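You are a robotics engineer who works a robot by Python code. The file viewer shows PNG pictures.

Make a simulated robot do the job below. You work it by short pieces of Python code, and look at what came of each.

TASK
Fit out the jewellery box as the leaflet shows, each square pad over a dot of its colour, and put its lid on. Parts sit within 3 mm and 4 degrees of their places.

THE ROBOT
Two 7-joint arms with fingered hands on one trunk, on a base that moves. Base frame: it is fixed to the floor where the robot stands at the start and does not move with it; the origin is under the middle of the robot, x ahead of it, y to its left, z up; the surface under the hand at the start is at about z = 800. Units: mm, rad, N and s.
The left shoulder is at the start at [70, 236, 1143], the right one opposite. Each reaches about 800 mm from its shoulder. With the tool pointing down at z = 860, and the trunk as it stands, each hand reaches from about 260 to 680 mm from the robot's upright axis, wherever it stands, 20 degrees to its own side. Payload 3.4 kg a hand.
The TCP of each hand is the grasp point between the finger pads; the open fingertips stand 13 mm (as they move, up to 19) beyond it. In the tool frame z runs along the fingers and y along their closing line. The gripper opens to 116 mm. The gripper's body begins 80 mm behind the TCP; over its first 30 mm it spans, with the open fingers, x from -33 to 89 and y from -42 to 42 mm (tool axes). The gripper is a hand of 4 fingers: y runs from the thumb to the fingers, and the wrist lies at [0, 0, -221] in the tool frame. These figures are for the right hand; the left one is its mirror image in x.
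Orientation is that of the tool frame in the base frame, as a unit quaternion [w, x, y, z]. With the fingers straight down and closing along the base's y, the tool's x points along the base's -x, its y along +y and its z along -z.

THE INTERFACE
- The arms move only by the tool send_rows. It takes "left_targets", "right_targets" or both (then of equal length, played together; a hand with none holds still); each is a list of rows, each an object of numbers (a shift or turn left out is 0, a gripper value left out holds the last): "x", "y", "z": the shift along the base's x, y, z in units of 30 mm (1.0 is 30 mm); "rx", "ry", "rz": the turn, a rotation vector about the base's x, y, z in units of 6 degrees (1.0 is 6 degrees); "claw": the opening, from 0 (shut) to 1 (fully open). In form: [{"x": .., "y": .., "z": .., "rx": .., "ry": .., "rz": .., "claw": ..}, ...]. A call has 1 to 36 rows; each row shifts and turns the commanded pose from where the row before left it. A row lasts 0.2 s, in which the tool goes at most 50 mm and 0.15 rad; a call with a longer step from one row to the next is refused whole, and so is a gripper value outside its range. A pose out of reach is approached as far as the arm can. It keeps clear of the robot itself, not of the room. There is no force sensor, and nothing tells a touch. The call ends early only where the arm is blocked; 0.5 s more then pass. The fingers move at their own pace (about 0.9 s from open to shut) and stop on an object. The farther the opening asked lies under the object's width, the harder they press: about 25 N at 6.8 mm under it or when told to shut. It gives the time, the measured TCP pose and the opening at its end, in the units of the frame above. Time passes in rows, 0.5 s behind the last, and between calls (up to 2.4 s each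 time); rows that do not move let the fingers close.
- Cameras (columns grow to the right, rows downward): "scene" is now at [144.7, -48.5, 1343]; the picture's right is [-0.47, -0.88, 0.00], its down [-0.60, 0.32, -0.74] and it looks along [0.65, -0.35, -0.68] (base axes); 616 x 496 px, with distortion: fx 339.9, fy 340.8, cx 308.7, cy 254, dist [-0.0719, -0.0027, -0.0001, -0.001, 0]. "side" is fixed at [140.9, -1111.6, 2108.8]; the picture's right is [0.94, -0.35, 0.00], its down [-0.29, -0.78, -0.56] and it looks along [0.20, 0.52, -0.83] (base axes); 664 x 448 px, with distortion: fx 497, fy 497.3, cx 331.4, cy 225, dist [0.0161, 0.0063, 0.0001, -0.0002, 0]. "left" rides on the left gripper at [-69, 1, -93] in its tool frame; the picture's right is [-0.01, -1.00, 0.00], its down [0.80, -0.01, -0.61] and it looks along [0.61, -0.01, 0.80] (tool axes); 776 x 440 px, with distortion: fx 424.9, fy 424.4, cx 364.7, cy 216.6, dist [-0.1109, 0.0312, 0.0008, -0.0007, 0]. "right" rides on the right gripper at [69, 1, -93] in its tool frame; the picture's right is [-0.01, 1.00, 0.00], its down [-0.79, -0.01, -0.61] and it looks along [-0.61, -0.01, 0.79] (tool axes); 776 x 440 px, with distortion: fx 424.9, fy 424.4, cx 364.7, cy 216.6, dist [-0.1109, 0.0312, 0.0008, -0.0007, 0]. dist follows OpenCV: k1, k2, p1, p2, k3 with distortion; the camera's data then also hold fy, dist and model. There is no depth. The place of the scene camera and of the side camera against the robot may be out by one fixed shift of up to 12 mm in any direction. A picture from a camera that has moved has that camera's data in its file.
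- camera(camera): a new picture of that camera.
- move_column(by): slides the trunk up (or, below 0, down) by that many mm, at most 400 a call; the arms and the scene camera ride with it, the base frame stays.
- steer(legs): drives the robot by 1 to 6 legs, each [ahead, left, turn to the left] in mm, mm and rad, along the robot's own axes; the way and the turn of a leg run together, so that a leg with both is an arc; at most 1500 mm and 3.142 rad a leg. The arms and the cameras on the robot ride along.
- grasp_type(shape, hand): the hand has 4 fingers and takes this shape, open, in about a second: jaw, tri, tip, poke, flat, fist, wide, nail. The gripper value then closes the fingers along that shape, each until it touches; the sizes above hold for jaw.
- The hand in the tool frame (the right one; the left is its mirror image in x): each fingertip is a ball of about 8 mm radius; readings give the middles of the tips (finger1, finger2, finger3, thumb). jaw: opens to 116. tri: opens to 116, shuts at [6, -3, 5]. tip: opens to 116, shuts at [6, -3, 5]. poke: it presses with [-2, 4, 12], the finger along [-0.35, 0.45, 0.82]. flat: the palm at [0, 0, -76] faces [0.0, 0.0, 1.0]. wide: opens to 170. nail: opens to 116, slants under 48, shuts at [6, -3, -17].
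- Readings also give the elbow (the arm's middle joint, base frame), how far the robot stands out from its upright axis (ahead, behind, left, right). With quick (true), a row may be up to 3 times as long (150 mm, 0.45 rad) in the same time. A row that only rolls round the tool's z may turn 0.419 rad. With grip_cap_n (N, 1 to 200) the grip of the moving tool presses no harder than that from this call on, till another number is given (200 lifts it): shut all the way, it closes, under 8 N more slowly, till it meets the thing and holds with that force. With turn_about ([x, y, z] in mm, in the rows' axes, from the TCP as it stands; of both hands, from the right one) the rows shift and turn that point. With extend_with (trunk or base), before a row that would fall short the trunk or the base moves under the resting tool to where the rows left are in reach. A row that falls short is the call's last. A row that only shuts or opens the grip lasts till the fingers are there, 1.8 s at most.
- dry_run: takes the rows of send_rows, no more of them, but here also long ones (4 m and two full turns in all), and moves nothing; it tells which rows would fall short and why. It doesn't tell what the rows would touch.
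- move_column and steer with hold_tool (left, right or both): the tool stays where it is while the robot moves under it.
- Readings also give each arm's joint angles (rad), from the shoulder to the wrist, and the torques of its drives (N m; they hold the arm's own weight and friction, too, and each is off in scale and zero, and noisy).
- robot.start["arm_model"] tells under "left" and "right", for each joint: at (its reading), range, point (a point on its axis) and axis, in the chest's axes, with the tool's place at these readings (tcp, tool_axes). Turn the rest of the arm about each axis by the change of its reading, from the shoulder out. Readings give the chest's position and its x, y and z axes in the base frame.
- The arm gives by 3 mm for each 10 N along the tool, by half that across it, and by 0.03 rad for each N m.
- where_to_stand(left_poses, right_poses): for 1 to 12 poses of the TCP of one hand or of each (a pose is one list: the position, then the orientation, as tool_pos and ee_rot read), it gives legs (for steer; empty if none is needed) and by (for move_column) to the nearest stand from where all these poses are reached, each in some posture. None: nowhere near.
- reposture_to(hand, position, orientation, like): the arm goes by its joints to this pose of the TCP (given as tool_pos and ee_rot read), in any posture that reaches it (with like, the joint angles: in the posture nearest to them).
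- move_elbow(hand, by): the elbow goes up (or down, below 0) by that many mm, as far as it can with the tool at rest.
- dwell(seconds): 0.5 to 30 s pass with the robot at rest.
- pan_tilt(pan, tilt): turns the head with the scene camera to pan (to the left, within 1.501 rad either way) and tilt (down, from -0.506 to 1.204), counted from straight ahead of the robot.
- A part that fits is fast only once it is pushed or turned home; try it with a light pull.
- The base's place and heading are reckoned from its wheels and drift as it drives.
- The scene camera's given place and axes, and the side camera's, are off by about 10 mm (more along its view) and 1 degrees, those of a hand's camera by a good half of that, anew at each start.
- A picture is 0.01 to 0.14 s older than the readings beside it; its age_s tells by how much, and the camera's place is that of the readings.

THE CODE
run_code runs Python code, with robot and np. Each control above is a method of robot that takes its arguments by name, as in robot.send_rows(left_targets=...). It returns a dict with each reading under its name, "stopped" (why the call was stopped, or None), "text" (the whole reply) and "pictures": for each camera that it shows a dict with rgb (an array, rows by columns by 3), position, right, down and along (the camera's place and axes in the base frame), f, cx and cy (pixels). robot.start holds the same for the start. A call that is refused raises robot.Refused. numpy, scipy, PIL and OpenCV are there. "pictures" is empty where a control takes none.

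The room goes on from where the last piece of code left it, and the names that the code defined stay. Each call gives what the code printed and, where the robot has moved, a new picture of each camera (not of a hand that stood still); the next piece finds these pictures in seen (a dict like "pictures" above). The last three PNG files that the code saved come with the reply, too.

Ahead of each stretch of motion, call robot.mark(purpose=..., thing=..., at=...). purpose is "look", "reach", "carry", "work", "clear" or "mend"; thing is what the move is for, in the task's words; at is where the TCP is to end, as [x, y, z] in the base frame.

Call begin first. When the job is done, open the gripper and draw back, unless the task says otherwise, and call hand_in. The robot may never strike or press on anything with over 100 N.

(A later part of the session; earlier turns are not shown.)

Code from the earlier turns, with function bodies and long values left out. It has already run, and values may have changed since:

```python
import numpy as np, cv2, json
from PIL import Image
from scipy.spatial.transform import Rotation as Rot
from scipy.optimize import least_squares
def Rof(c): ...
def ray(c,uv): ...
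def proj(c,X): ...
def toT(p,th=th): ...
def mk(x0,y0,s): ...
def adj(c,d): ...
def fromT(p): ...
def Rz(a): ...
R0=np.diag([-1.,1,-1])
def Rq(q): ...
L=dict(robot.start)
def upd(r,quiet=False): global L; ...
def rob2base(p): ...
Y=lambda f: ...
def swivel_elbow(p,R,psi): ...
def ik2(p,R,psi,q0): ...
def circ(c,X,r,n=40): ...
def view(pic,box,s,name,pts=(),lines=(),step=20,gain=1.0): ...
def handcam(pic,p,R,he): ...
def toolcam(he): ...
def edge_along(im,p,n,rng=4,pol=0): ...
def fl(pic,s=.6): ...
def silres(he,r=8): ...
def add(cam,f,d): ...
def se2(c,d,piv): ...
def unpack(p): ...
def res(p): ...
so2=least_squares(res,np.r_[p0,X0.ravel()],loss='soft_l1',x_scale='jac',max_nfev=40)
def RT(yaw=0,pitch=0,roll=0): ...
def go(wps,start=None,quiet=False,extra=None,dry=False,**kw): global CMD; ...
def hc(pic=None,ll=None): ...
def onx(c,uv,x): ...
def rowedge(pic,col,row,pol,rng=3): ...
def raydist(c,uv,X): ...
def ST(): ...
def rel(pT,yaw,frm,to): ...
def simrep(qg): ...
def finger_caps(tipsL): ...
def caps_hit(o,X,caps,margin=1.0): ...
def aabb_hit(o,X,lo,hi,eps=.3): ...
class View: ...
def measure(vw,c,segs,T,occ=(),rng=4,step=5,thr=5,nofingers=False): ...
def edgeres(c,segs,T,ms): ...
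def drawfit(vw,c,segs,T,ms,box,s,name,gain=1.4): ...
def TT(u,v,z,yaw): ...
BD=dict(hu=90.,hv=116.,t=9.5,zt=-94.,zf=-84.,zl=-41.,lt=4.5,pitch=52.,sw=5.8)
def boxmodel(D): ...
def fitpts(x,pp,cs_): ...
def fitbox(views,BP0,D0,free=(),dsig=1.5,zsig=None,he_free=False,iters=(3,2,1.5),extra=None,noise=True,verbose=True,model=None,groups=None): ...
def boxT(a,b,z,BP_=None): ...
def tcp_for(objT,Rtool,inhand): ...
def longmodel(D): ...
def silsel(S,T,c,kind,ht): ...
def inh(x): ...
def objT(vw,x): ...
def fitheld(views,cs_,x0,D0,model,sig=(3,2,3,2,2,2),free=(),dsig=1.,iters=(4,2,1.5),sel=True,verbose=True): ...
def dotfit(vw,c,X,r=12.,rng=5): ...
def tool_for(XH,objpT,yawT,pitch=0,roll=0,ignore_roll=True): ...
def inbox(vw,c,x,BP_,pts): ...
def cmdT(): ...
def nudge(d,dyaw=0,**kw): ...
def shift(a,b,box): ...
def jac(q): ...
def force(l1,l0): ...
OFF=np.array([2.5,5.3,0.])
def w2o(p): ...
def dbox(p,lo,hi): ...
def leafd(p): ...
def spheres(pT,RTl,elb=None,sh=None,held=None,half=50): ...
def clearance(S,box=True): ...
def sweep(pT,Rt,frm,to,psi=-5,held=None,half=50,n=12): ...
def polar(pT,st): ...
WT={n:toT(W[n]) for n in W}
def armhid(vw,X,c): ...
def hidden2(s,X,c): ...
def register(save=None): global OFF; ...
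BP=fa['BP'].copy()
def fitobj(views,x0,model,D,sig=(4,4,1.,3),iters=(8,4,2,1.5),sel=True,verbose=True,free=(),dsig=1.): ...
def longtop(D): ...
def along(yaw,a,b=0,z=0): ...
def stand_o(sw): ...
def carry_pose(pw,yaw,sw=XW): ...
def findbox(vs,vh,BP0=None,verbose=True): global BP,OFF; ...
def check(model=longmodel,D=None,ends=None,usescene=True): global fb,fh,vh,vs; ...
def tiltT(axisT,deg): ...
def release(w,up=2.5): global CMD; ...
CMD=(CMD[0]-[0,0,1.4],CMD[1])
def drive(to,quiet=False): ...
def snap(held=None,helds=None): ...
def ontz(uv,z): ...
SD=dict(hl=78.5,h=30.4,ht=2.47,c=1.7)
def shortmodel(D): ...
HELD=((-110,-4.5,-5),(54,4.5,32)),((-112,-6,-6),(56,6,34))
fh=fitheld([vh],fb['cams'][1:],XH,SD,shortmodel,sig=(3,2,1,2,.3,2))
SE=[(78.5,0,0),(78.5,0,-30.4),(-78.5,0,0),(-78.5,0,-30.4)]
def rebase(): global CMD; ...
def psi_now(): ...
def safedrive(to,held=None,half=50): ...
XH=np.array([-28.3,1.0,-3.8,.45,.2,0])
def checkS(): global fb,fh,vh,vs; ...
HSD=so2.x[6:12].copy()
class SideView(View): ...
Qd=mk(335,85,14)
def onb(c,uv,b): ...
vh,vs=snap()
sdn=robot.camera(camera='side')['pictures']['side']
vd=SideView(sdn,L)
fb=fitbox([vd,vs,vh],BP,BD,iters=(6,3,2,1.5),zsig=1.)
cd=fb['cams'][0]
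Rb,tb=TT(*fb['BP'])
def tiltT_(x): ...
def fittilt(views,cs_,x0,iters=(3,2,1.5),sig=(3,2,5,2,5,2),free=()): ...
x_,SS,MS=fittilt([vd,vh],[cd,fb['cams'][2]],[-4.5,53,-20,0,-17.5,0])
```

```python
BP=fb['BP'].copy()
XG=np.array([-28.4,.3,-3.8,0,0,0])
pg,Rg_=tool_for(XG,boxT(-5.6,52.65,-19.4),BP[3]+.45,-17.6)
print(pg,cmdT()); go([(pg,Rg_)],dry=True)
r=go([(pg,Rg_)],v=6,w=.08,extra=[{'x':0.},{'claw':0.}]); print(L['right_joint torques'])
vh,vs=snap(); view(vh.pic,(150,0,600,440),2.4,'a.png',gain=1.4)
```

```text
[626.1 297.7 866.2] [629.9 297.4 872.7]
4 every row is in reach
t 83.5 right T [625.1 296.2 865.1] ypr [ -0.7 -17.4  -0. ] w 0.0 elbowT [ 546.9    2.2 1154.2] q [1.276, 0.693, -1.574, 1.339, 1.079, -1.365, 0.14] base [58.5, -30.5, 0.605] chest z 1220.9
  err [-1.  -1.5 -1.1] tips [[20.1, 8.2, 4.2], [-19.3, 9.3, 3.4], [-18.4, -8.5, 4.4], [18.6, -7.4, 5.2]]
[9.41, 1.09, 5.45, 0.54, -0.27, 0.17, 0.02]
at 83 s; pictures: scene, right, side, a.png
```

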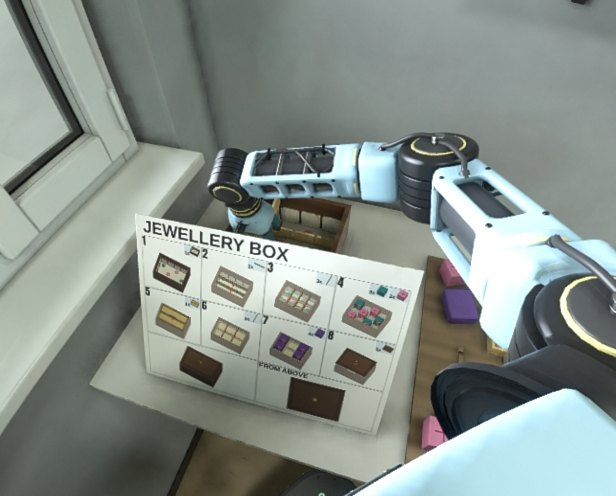

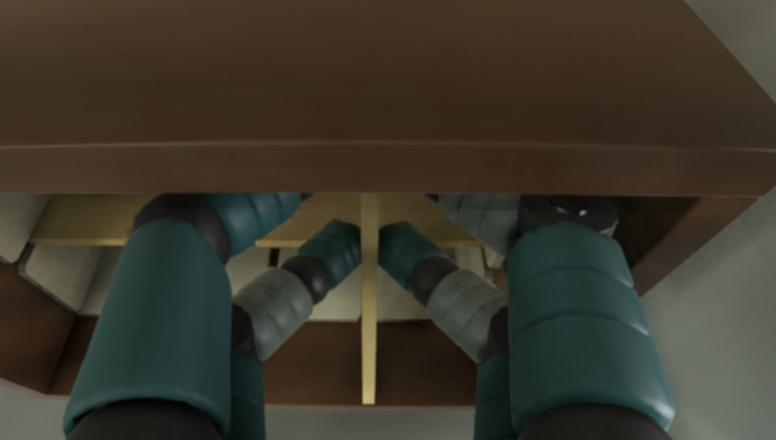

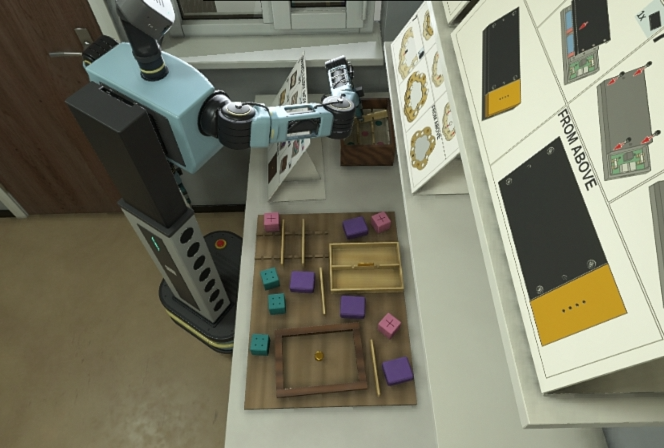

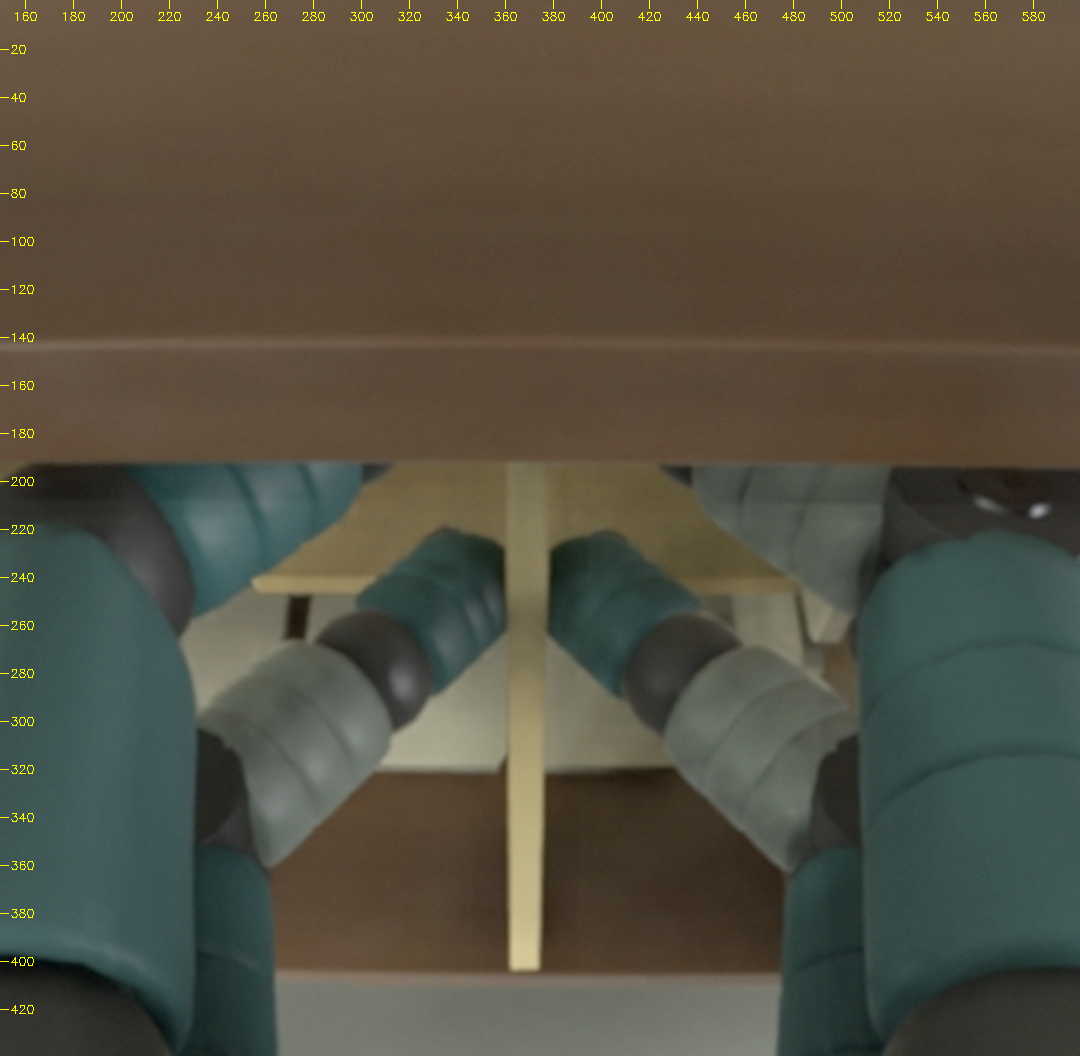

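```python
def plate_pose(a,b,zc,yaw,pitch,XH_=None,h=30.4):
    """tool pose for the plate's geometric centre at (a,b,zc) of the box"""
    Ro=Rot.from_euler('ZYX',[BP[3]+yaw,pitch,0],degrees=True).as_matrix()
    return tool_for(XH if XH_ is None else XH_,boxT(a,b,zc)+Ro@[0,0,h/2],BP[3]+yaw,pitch)
XH=XG.copy()
c0_=np.array([-5.6+15.2*np.sin(np.radians(17.6)),52.65,-19.4-15.2*np.cos(np.radians(17.6))]); print(c0_)
wp=[plate_pose(c0_[0],52.6,c0_[2]+2,.4,-22)+(3,),plate_pose(c0_[0],52.5,c0_[2]+16,.4,-25)+(5,)]
r=go(wp,w=.04,blend=1); print(L['right_joint torques'])
vh,vs=snap(); sdn=robot.camera(camera='side')['pictures']['side']
view(sdn,(335,85,400,170),10,'b.png',gain=1.3); view(vh.pic,(150,0,600,440),2,'a.png',gain=1.4)
```

```text
[ -1.   52.6 -33.9]
t 85.3 right T [626.6 296.8 876.1] ypr [ -0.4 -24.9   0.4] w 0.1 elbowT [ 549.9    0.7 1158.8] q [1.295, 0.693, -1.613, 1.428, 0.951, -1.41, 0.246] base [58.5, -30.5, 0.605] chest z 1221.0
  err [ 0.6 -0.7 -2.2] tips [[20.1, 8.2, 4.2], [-18.9, 8.3, 3.7], [-19.5, -5.7, 4.3], [19.7, -6.2, 4.4]]
[9.24, 1.12, 5.39, 0.14, -0.21, -0.04, -0.04]
at 85 s; pictures: scene, right, side, b.png, a.png
```

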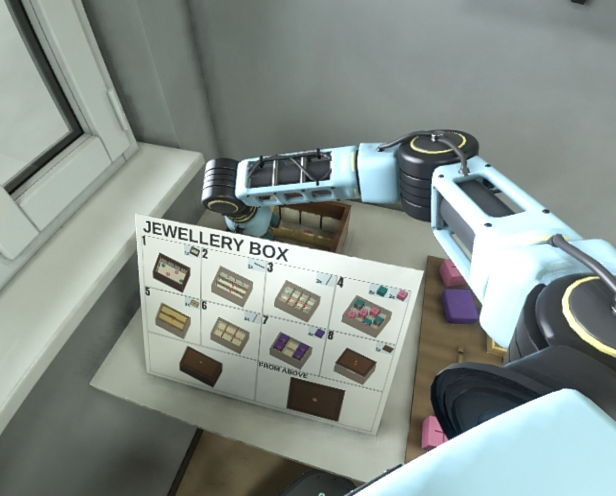

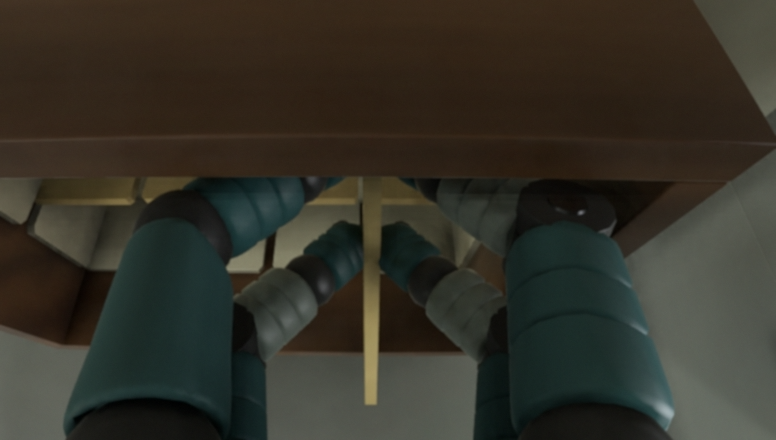

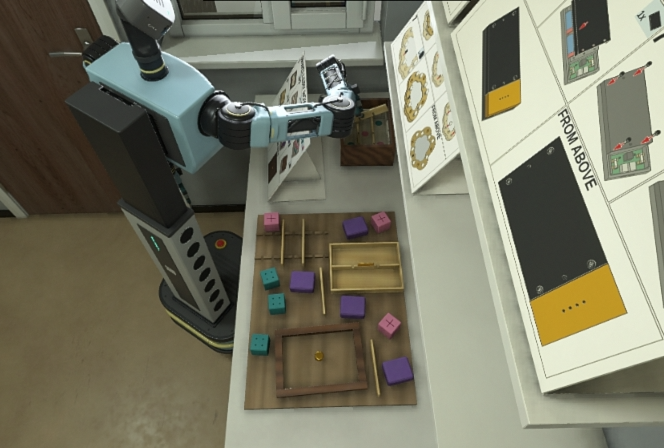

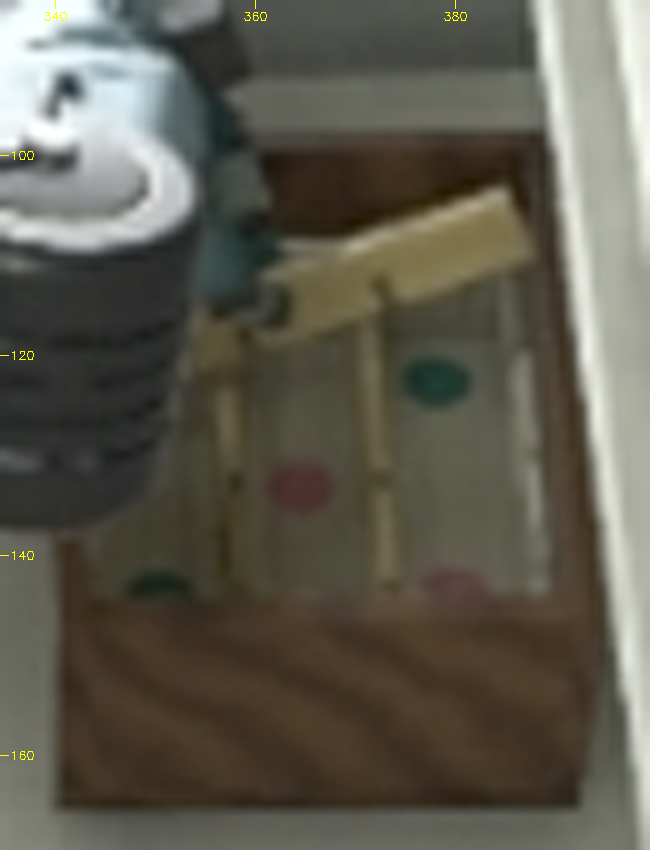

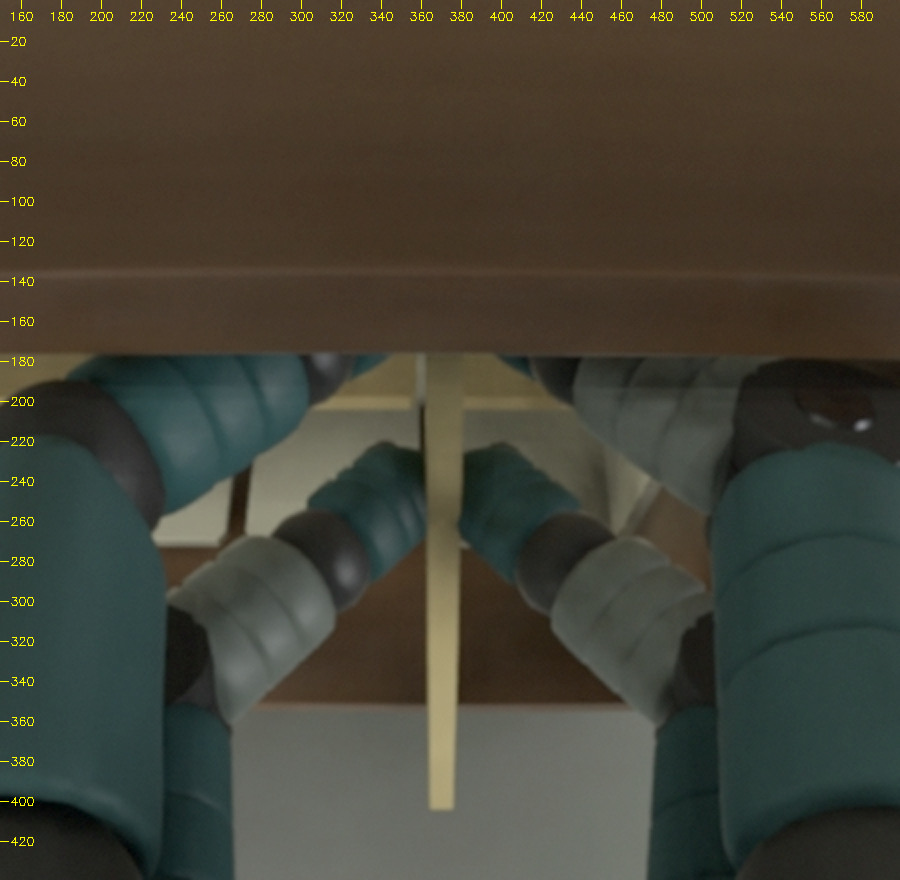

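```python
wp=[plate_pose(0,52.5,14,.4,-25)+(10,),plate_pose(0,52.2,26,6,-15)+(12,),plate_pose(0,52.2,22,14,0)+(12,)]
r=go(wp,w=.09,blend=3)
SD['hl']=78.9; SE=[(78.9,0,0),(78.9,0,-30.4),(-78.9,0,0),(-78.9,0,-30.4)]
E_=checkS()
drawfit(vh,fb['cams'][1],fb['S'],TT(*fb['BP']),fb['MS'][1],(0,0,776,440),1.8,'a.png')
a=drawfit(vh,fb['cams'][1],fh['S'][0],objT(vh,fh['x']),fh['MS'][0],(330,0,410,90),8,None,1);b=drawfit(vh,fb['cams'][1],fh['S'][0],objT(vh,fh['x']),fh['MS'][0],(330,340,410,430),8,None,1);Image.fromarray(np.hstack([a,b])).save('b.png')
```

```text
t 87.9 right T [627.9 289.9 929.1] ypr [12.9  0.   0.1] w 0.1 elbowT [ 554.1   -7.4 1174.8] q [1.344, 0.738, -1.419, 1.208, 1.415, -1.506, -0.375] base [58.5, -30.5, 0.605] chest z 1220.9
  err [-2.1 -0.7 -2.1] tips [[20.1, 8.2, 4.2], [-18.9, 8.3, 3.7], [-19.5, -5.7, 4.3], [18.8, -5.7, 4.7]]
box [[657.67, 245.01, 899.15, -0.88]] {} n [83, 290] mad [0.21, 0.22]
held [-29.2, 1.34, -2.93, 0.3, 0.76, 0.12] {} [163] [0.32]
[[ 76.2  72.5  33.9]
 [ 75.8  72.5   3.5]
 [-76.8  34.1  36.1]
 [-77.3  34.1   5.7]] [9.38, 0.56, 4.86, 0.22, 0.0, -0.1, -0.01]
at 88 s; pictures: scene, right, side, a.png, b.png
```

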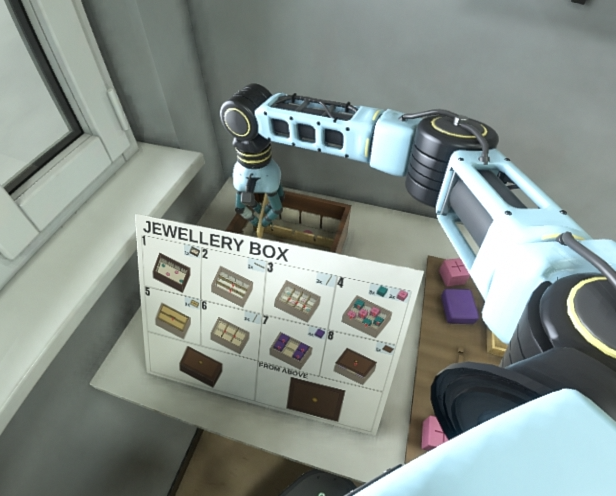

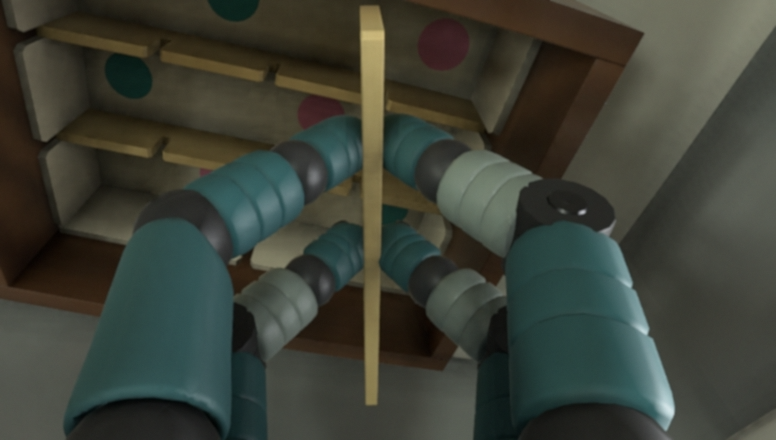

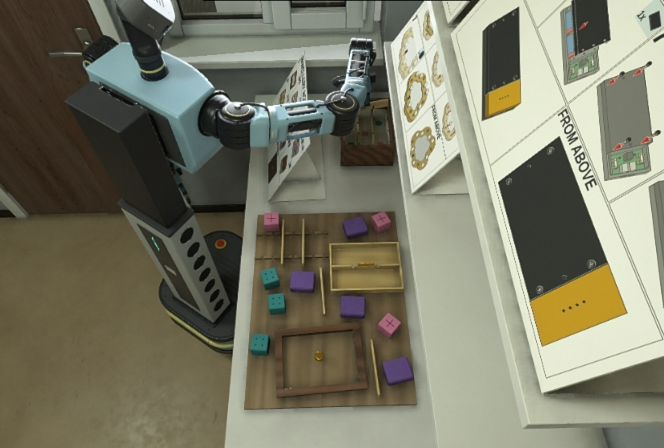

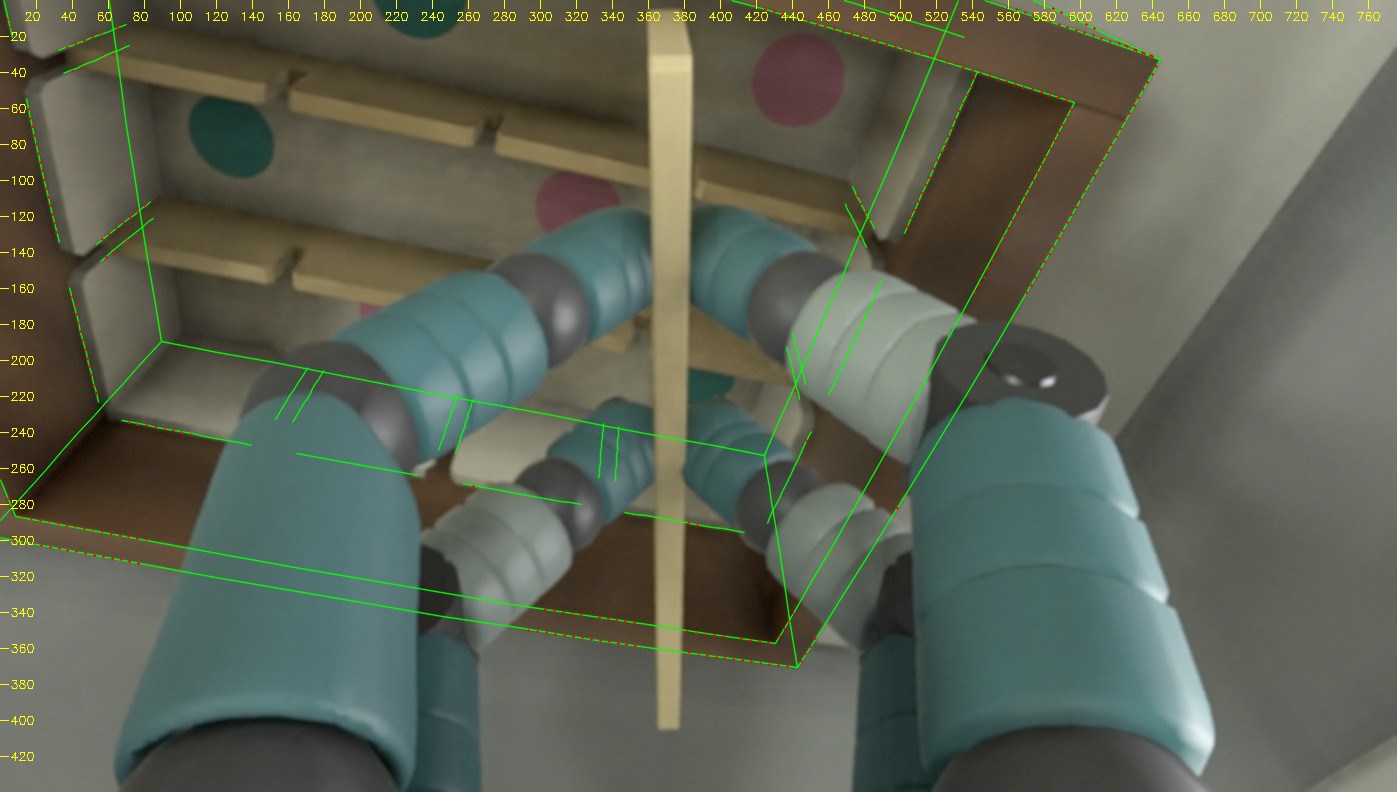

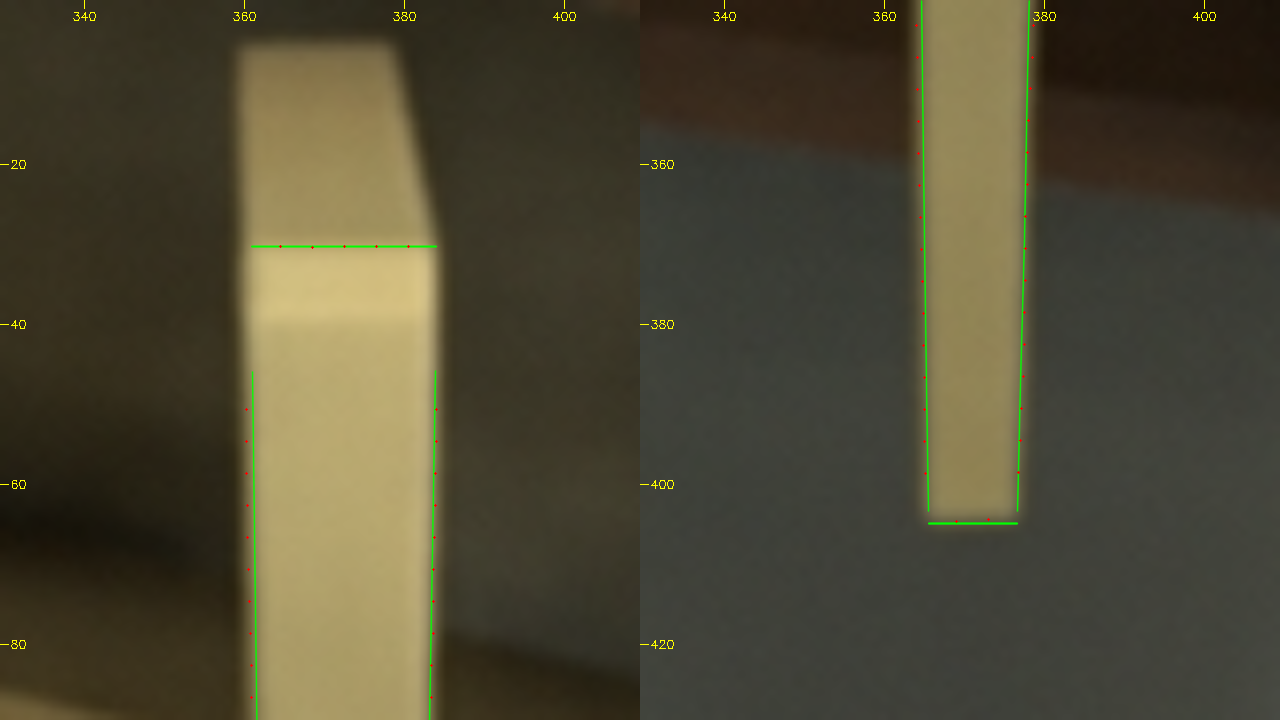

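```python
XH=np.array([-29.2,1.3,-3.2,.3,.3,0]); BP=fb['BP'].copy()
r=go([plate_pose(0,52.2,-33+15.2,13,0)],v=10)
def checkS2():
    """near end hidden by the rim: keep the lengthwise place in the hand as known"""
    global fb,fh,vh,vs
    vh,vs=snap(*HELD); fb=fitbox([vs,vh],BP,BD,iters=(6,3,2,1.5),zsig=1.)
    def m2(D):
        S,_=shortmodel(D); hl=D['hl']; return [((-hl+22,a[1],0),b,p_) if (a[2]==0 and b[2]==0 and a[1]==b[1]) else (a,b,p_) for a,b,p_ in S[:-3]],[]
    fh=fitheld([vh],fb['cams'][1:],XH,SD,m2,sig=(.1,2,.3,2,1,2))
    E_=inbox(vh,fb['cams'][1],fh['x'],fb['BP'],SE); print(E_,L['right_joint torques']); return E_
E_=checkS2()
drawfit(vh,fb['cams'][1],fb['S'],TT(*fb['BP']),fb['MS'][1],(0,0,776,440),1.8,'a.png')
```

```text
t 89.5 right T [629.5 288.8 891.1] ypr [11.9 -0.2  0. ] w 0.1 elbowT [ 552.5   -1.  1165. ] q [1.306, 0.716, -1.471, 1.161, 1.41, -1.419, -0.37] base [58.5, -30.5, 0.605] chest z 1220.7
  err [-0.7 -1.1 -2.1] tips [[20.1, 8.2, 4.2], [-18.9, 8.3, 3.7], [-19.5, -5.7, 4.3], [19.0, -6.5, 4.4]]
box [[656.66, 244.44, 899.28, -0.91]] {} n [81, 355] mad [0.2, 0.21]
held [-29.2, 1.14, -3.29, 0.12, 0.68, 0.09] {} [109] [0.37]
[[ 77.9  70.3  -3.2]
 [ 77.7  70.3 -33.6]
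 [-75.9  35.   -2.1]
 [-76.1  35.  -32.5]] [9.14, 0.64, 4.85, 0.18, -0.05, 0.03, 0.05]
at 90 s; pictures: scene, right, side, a.png
```

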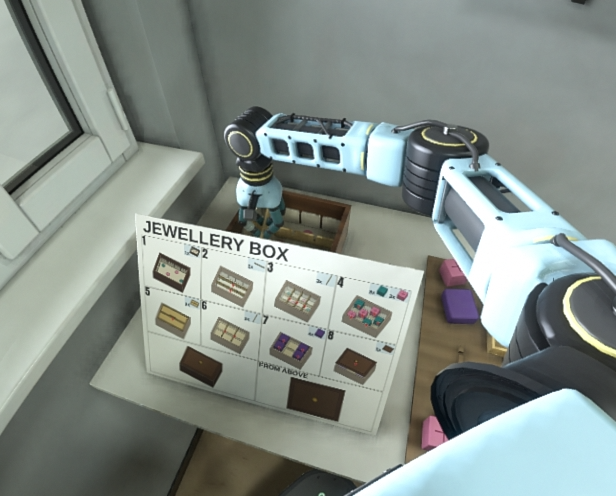

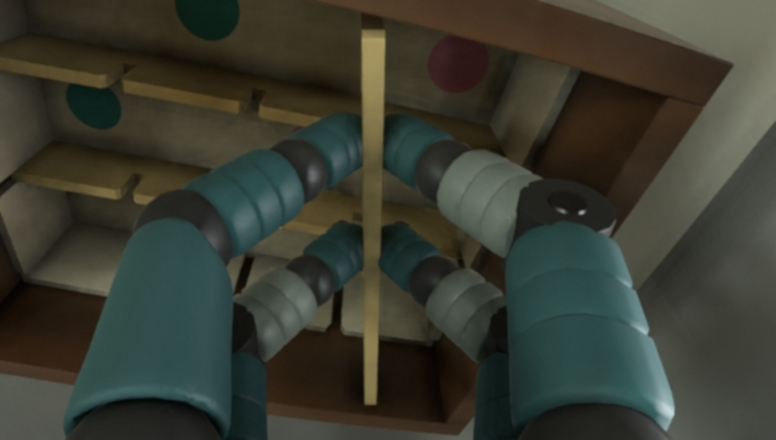

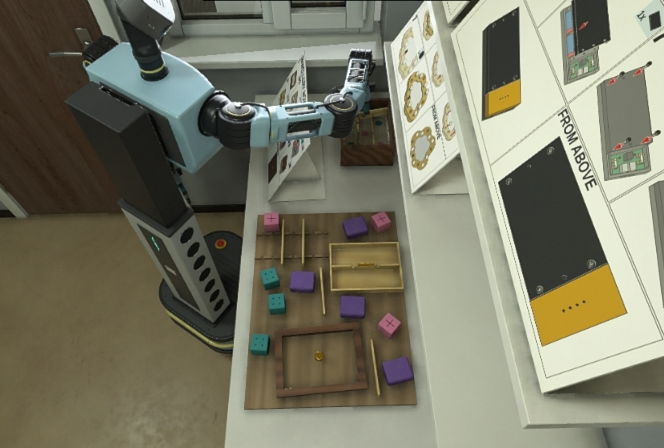

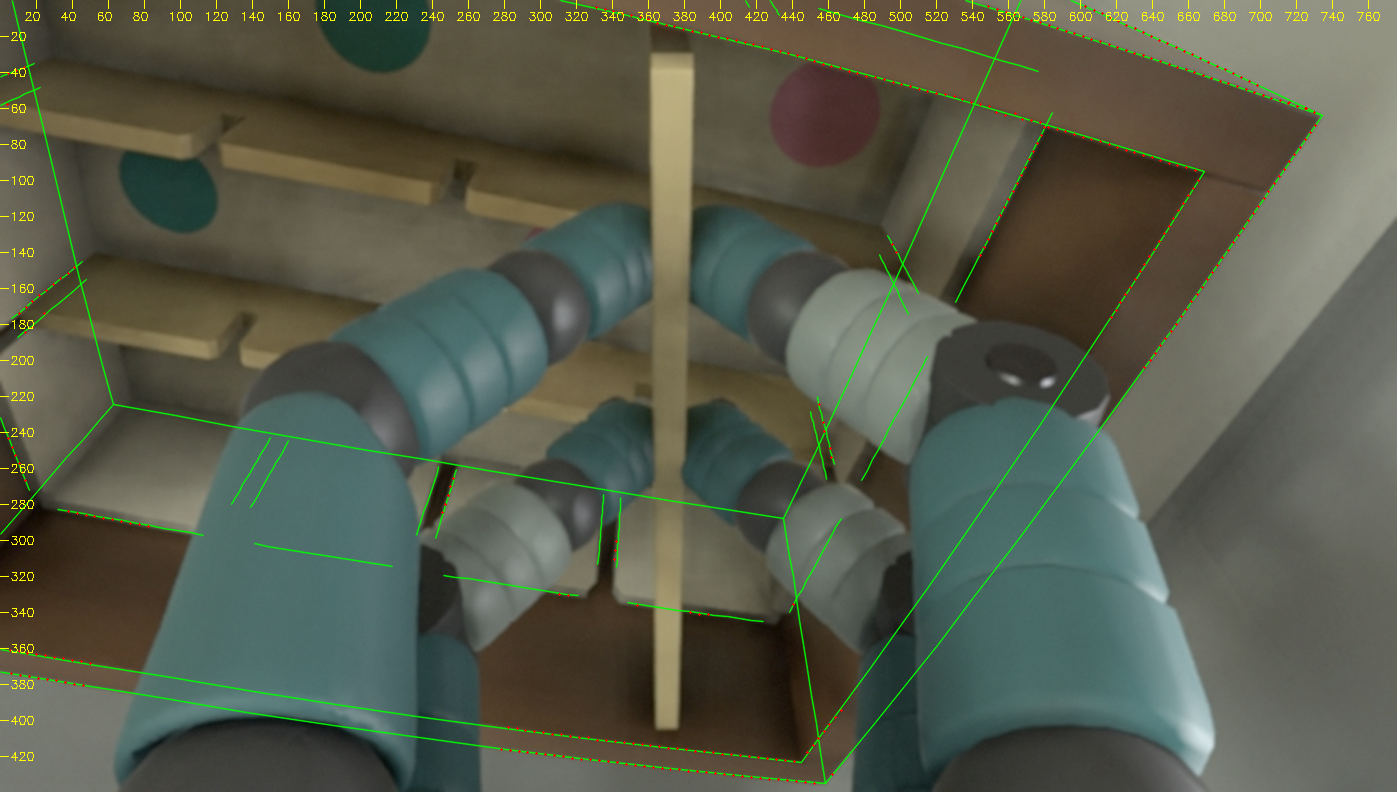

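```python
BP=fb['BP'].copy(); XH=np.array([-29.2,1.15,-3.2,.15,.3,0])
r=go([plate_pose(0,52.4,-34+15.2,0,0)],v=10,w=.06)
E_=checkS2()
view(vh.pic,(280,0,460,440),2.6,'a.png',gain=1.4)
```

```text
t 91.3 right T [627.4 295.6 890.1] ypr [-1.2 -0.4  0.2] w 0.1 elbowT [ 550.3    5.  1162.8] q [1.295, 0.691, -1.454, 1.138, 1.396, -1.424, -0.143] base [58.5, -30.5, 0.605] chest z 1220.7
  err [-0.9 -0.6 -2.2] tips [[20.1, 8.2, 4.2], [-18.9, 8.3, 3.7], [-19.5, -5.7, 4.3], [19.0, -6.5, 4.4]]
box [[656.76, 244.93, 899.35, -0.99]] {} n [78, 341] mad [0.21, 0.27]
held [-29.2, 1.16, -3.32, 0.11, 0.87, 0.1] {} [105] [0.39]
[[ 78.7  51.7  -4.2]
 [ 78.5  51.8 -34.6]
 [-79.1  52.   -2.8]
 [-79.3  52.1 -33.2]] [9.9, 0.8, 5.09, 0.37, 0.02, -0.08, -0.02]
at 91 s; pictures: scene, right, side, a.png
```

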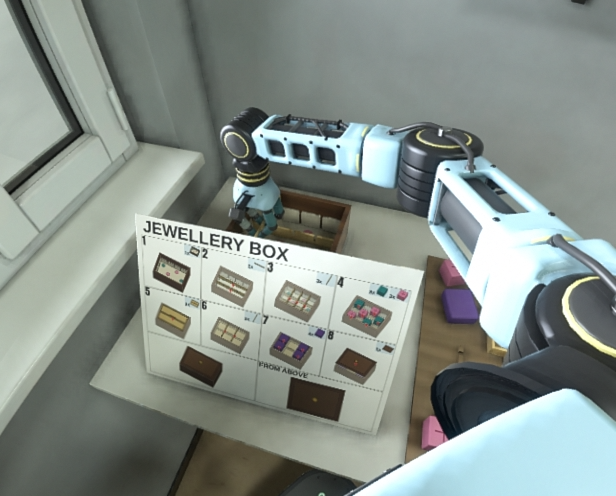

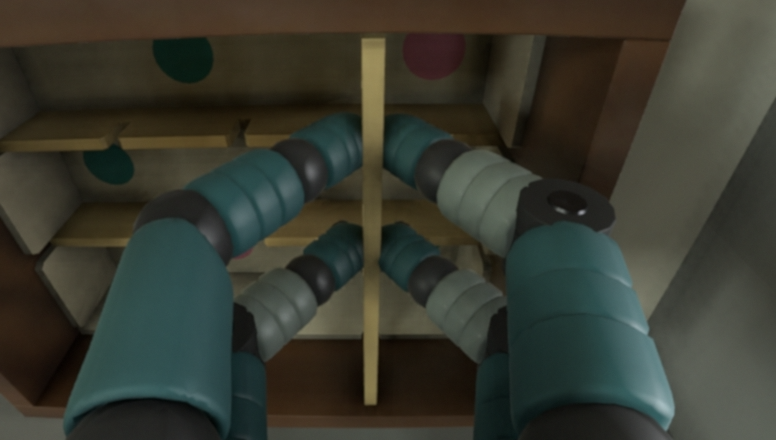

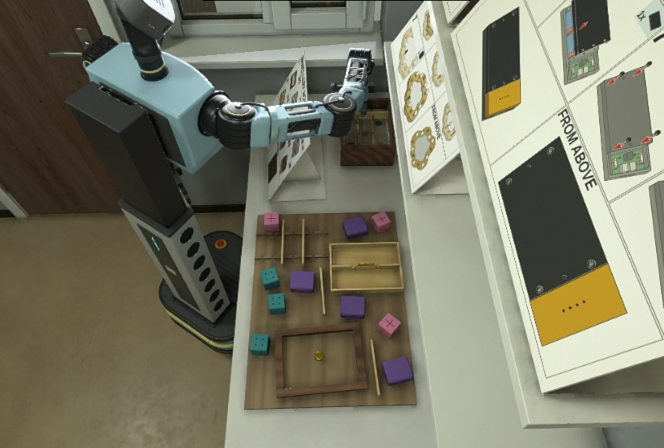

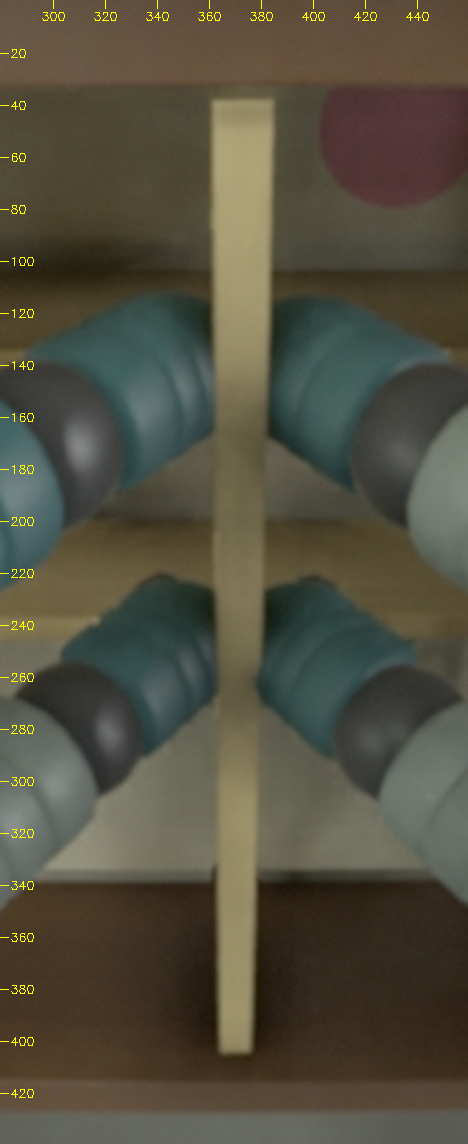

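```python
def endrow(v,row0=404,col=370):
    e,m=edge_along(v.im,np.array([col,row0],float),np.array([0,1.]),12); return None if e is None else round(row0+e,1)
print(endrow(vh))
p=cmdT()
r=go([(p+[0,.5,-4],None,4),(p+[0,.5,-18],None,5)],blend=1)
E_=checkS2(); print(endrow(vh))
```

```text
404.4
t 92.8 right T [627.7 296.9 873.3] ypr [-1.2 -0.4 -0. ] w 0.1 elbowT [ 546.6    6.6 1155.5] q [1.265, 0.67, -1.457, 1.1, 1.386, -1.391, -0.159] base [58.5, -30.4, 0.605] chest z 1220.7
  err [-0.6  0.2 -1. ] tips [[20.1, 8.2, 4.2], [-18.9, 8.3, 3.7], [-19.5, -5.7, 4.3], [19.0, -6.5, 4.4]]
box [[656.42, 244.23, 899.19, -1.01]] {} n [58, 273] mad [0.22, 0.29]
held [-29.2, 1.08, -3.27, 0.17, 0.94, 0.06] {} [96] [0.29]
[[ 79.   53.1 -22.2]
 [ 78.7  53.2 -52.6]
 [-78.8  52.9 -20.6]
 [-79.1  52.9 -51. ]] [9.29, 0.69, 4.75, 0.33, -0.04, 0.05, 0.05]
404.6
at 93 s; pictures: scene, right, side
```

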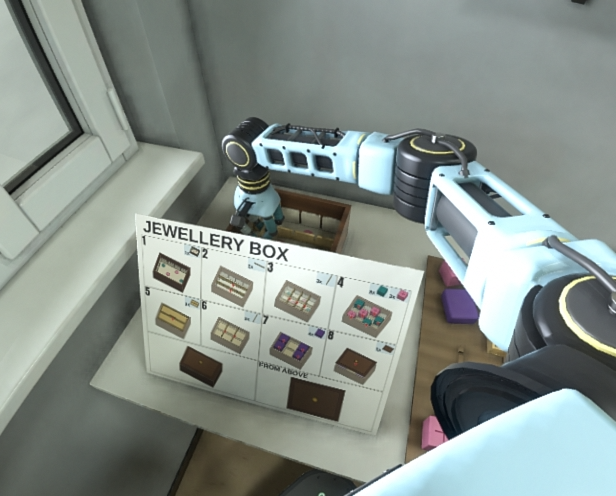

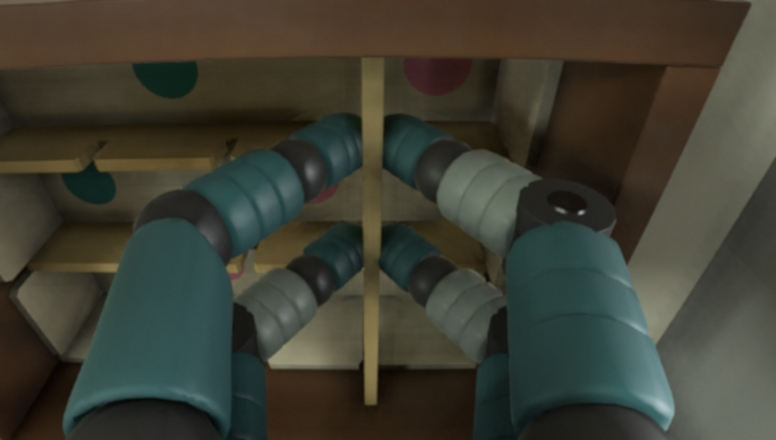

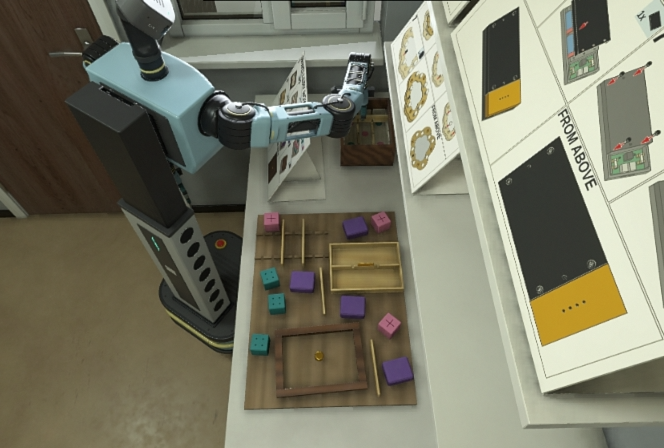

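```python
p=cmdT()
r=go([(p+[-.1,-.5,-23],None,5)]); vh,vs=snap(*HELD); er=endrow(vh); tq=L['right_joint torques']; print(er,tq)
if abs(er-404.5)<2.5 and abs(tq[4])<.3 and abs(tq[5])<.3:
    r=go([(p+[-.1,-.5,-35.5],None,4)])
E_=checkS2(); print(endrow(vh))
```

```text
t 94.5 right T [627.5 296.  851.6] ypr [-1.2 -0.4 -0. ] w 0.1 elbowT [ 541.2    8.5 1144.9] q [1.227, 0.653, -1.459, 1.066, 1.372, -1.349, -0.171] base [58.5, -30.4, 0.605] chest z 1220.7
  err [-0.7 -0.2  0.3] tips [[20.1, 8.2, 4.2], [-18.9, 8.3, 3.7], [-19.5, -5.7, 4.3], [19.0, -6.5, 4.4]]
404.6 [8.64, 1.32, 4.17, 0.2, 0.0, -0.25, -0.02]
t 95.8 right T [627.9 295.3 839.4] ypr [-1.2 -0.3  0.1] w 0.1 elbowT [ 538.5   10.2 1137.9] q [1.208, 0.635, -1.461, 1.037, 1.365, -1.326, -0.182] base [58.5, -30.4, 0.605] chest z 1220.7
  err [-0.2 -0.9  0.6] tips [[20.1, 8.2, 4.2], [-18.9, 8.3, 3.7], [-19.5, -5.7, 4.3], [19.0, -6.5, 4.4]]
box [[657.24, 244.63, 898.66, -0.73]] {} n [38, 323] mad [0.09, 0.53]
held [-29.2, 0.95, -3.28, 0.2, 0.1, 0.06] {} [94] [0.18]
[[ 78.4  51.7 -56. ]
 [ 78.5  51.8 -86.4]
 [-79.4  52.2 -56.7]
 [-79.3  52.3 -87.1]] [8.05, 1.63, 3.62, 0.47, 0.01, -0.29, 0.03]
405.9
at 96 s; pictures: scene, right, side
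```

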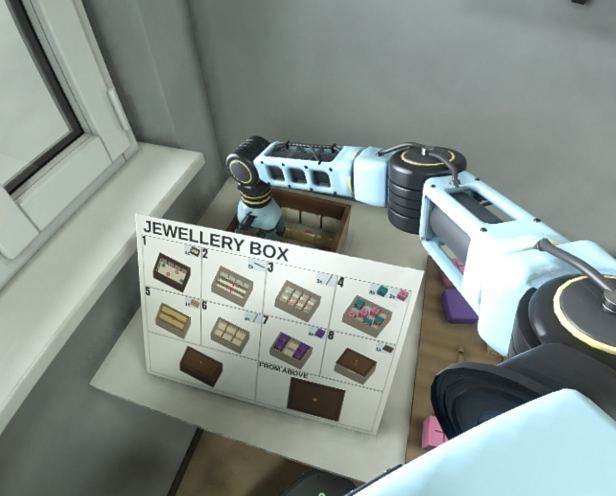

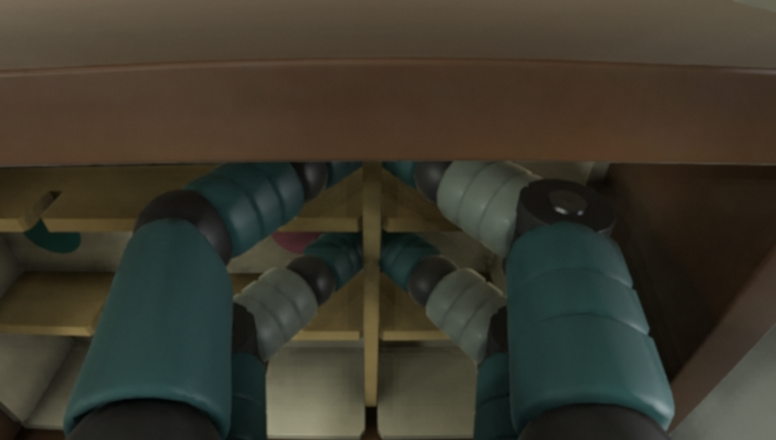

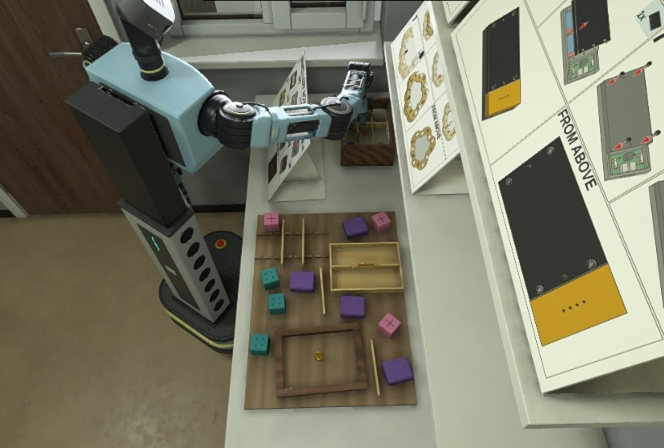

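```python
X0S=ST(); PS=stand_o([-85,-80,22])
def bestexit(yaw,PS,pe=(665,185,945),half=50):
    d=sweep(pe,RT(yaw),ST(),PS,psi=-8,half=half,n=25); print(rel(pe,yaw,ST(),PS),d); return d
d=bestexit(-35,PS); print(polar(w2o([440,-162,0]),PS),polar(w2o([378,-162,0]),PS))
assert d['leaf']>=30
robot.mark(purpose="clear",thing="first short divider",at=[float(x) for x in fromT([665,185,945])])
release(10,2); p=cmdT()
r=go([(p+[0,0,25],None,15),(p+[0,0,90],None,30),([665,185,945],RT(-35))],blend=20)
v21,vs21=snap(); view(v21.pic,(0,0,776,440),1.5,'a.png',gain=1.3); view(vs21.pic,(215,170,360,270),7,'b.png',gain=1.3)
robot.mark(purpose="reach",thing="second short divider",at=[float(x) for x in fromT(w2o([440,-162,837]))])
r=safedrive(PS)
vs_=register()
c2_=w2o((WT['S2l']+WT['S2r'])/2); y2=-90+OFF[2]+.35
pre=c2_+along(y2,-28.5); pre[2]=864
print(clearance(spheres(pre-[0,0,27],Rz(np.radians(y2))@R0)))
r=go([(pre,RT(y2))],v=25)
vh,vs=snap()
fo=fitobj([vh],[c2_[0],c2_[1],840.3,y2],shortmodel,SD,sig=(4,4,.3,3),iters=(12,6,3,1.5))
drawfit(vh,fo['cam'],fo['S'],TT(*fo['x']),fo['MS'][0],(200,0,620,440),2.,'c.png',1)
```

```text
(array([ 526.1, -242.9,  945. ]), np.float64(-68.2008913908805)) {'leaf': 75, 'wall': 127, 'shelf': 66, 'box': 32, 'lowshelf': 48, 'sill': 83}
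(391, -5) (332, -2)
width 9.6
t 99.3 right T [665.4 181.7 943.1] ypr [-34.8  -0.1   0.1] w 10.2 elbowT [ 568.9 -107.6 1185.4] q [1.281, 1.112, -1.356, 1.513, 1.443, -1.515, 0.391] base [58.5, -30.4, 0.605] chest z 1221.5
  err [ 0.4 -3.3 -1.9] tips [[19.0, 12.7, 4.9], [-20.0, 13.1, 4.0], [-18.7, -12.3, 3.7], [18.8, -12.3, 3.1]]
sweep {'leaf': 75, 'wall': 127, 'shelf': 64, 'box': 32, 'lowshelf': 48, 'sill': 83}
t 101.5 right T [ 526.6 -245.9  943. ] ypr [-68.   -0.1  -0.1] w 10.2 elbowT [ 287.3 -439.1 1188.3] q [1.281, 1.108, -1.356, 1.51, 1.443, -1.517, 0.389] base [-107.7, -46.4, 0.023] chest z 1221.8
stand [-84.8 -81.   21.7]
  err [ 4.4  3.5 -2. ]
OFF [-4.12, -2.18, 0.18, 3.59] 194 mad 0.21
{'leaf': np.float64(60.92930076376393), 'wall': np.float64(351.81119305244215), 'shelf': np.float64(251.46990936044932), 'box': np.float64(224.39842169481616)}
t 103.5 right T [ 435.  -161.4  863.9] ypr [-89.6  -0.4  -0.3] w 10.2 elbowT [ 291.6 -420.3 1149.8] q [1.1, 1.021, -1.412, 1.785, 1.281, -1.391, 1.145] base [-107.7, -46.4, 0.023] chest z 1222.0
  err [-1.   0.5 -0.1] tips [[19.0, 12.7, 4.9], [-20.0, 13.1, 4.0], [-18.7, -12.3, 3.7], [18.8, -12.3, 3.1]]
obj [439.26, -187.97, 840.42, -89.86] [152] [0.18]
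at 104 s; pictures: scene, right, left, side, a.png, b.png, c.png
```

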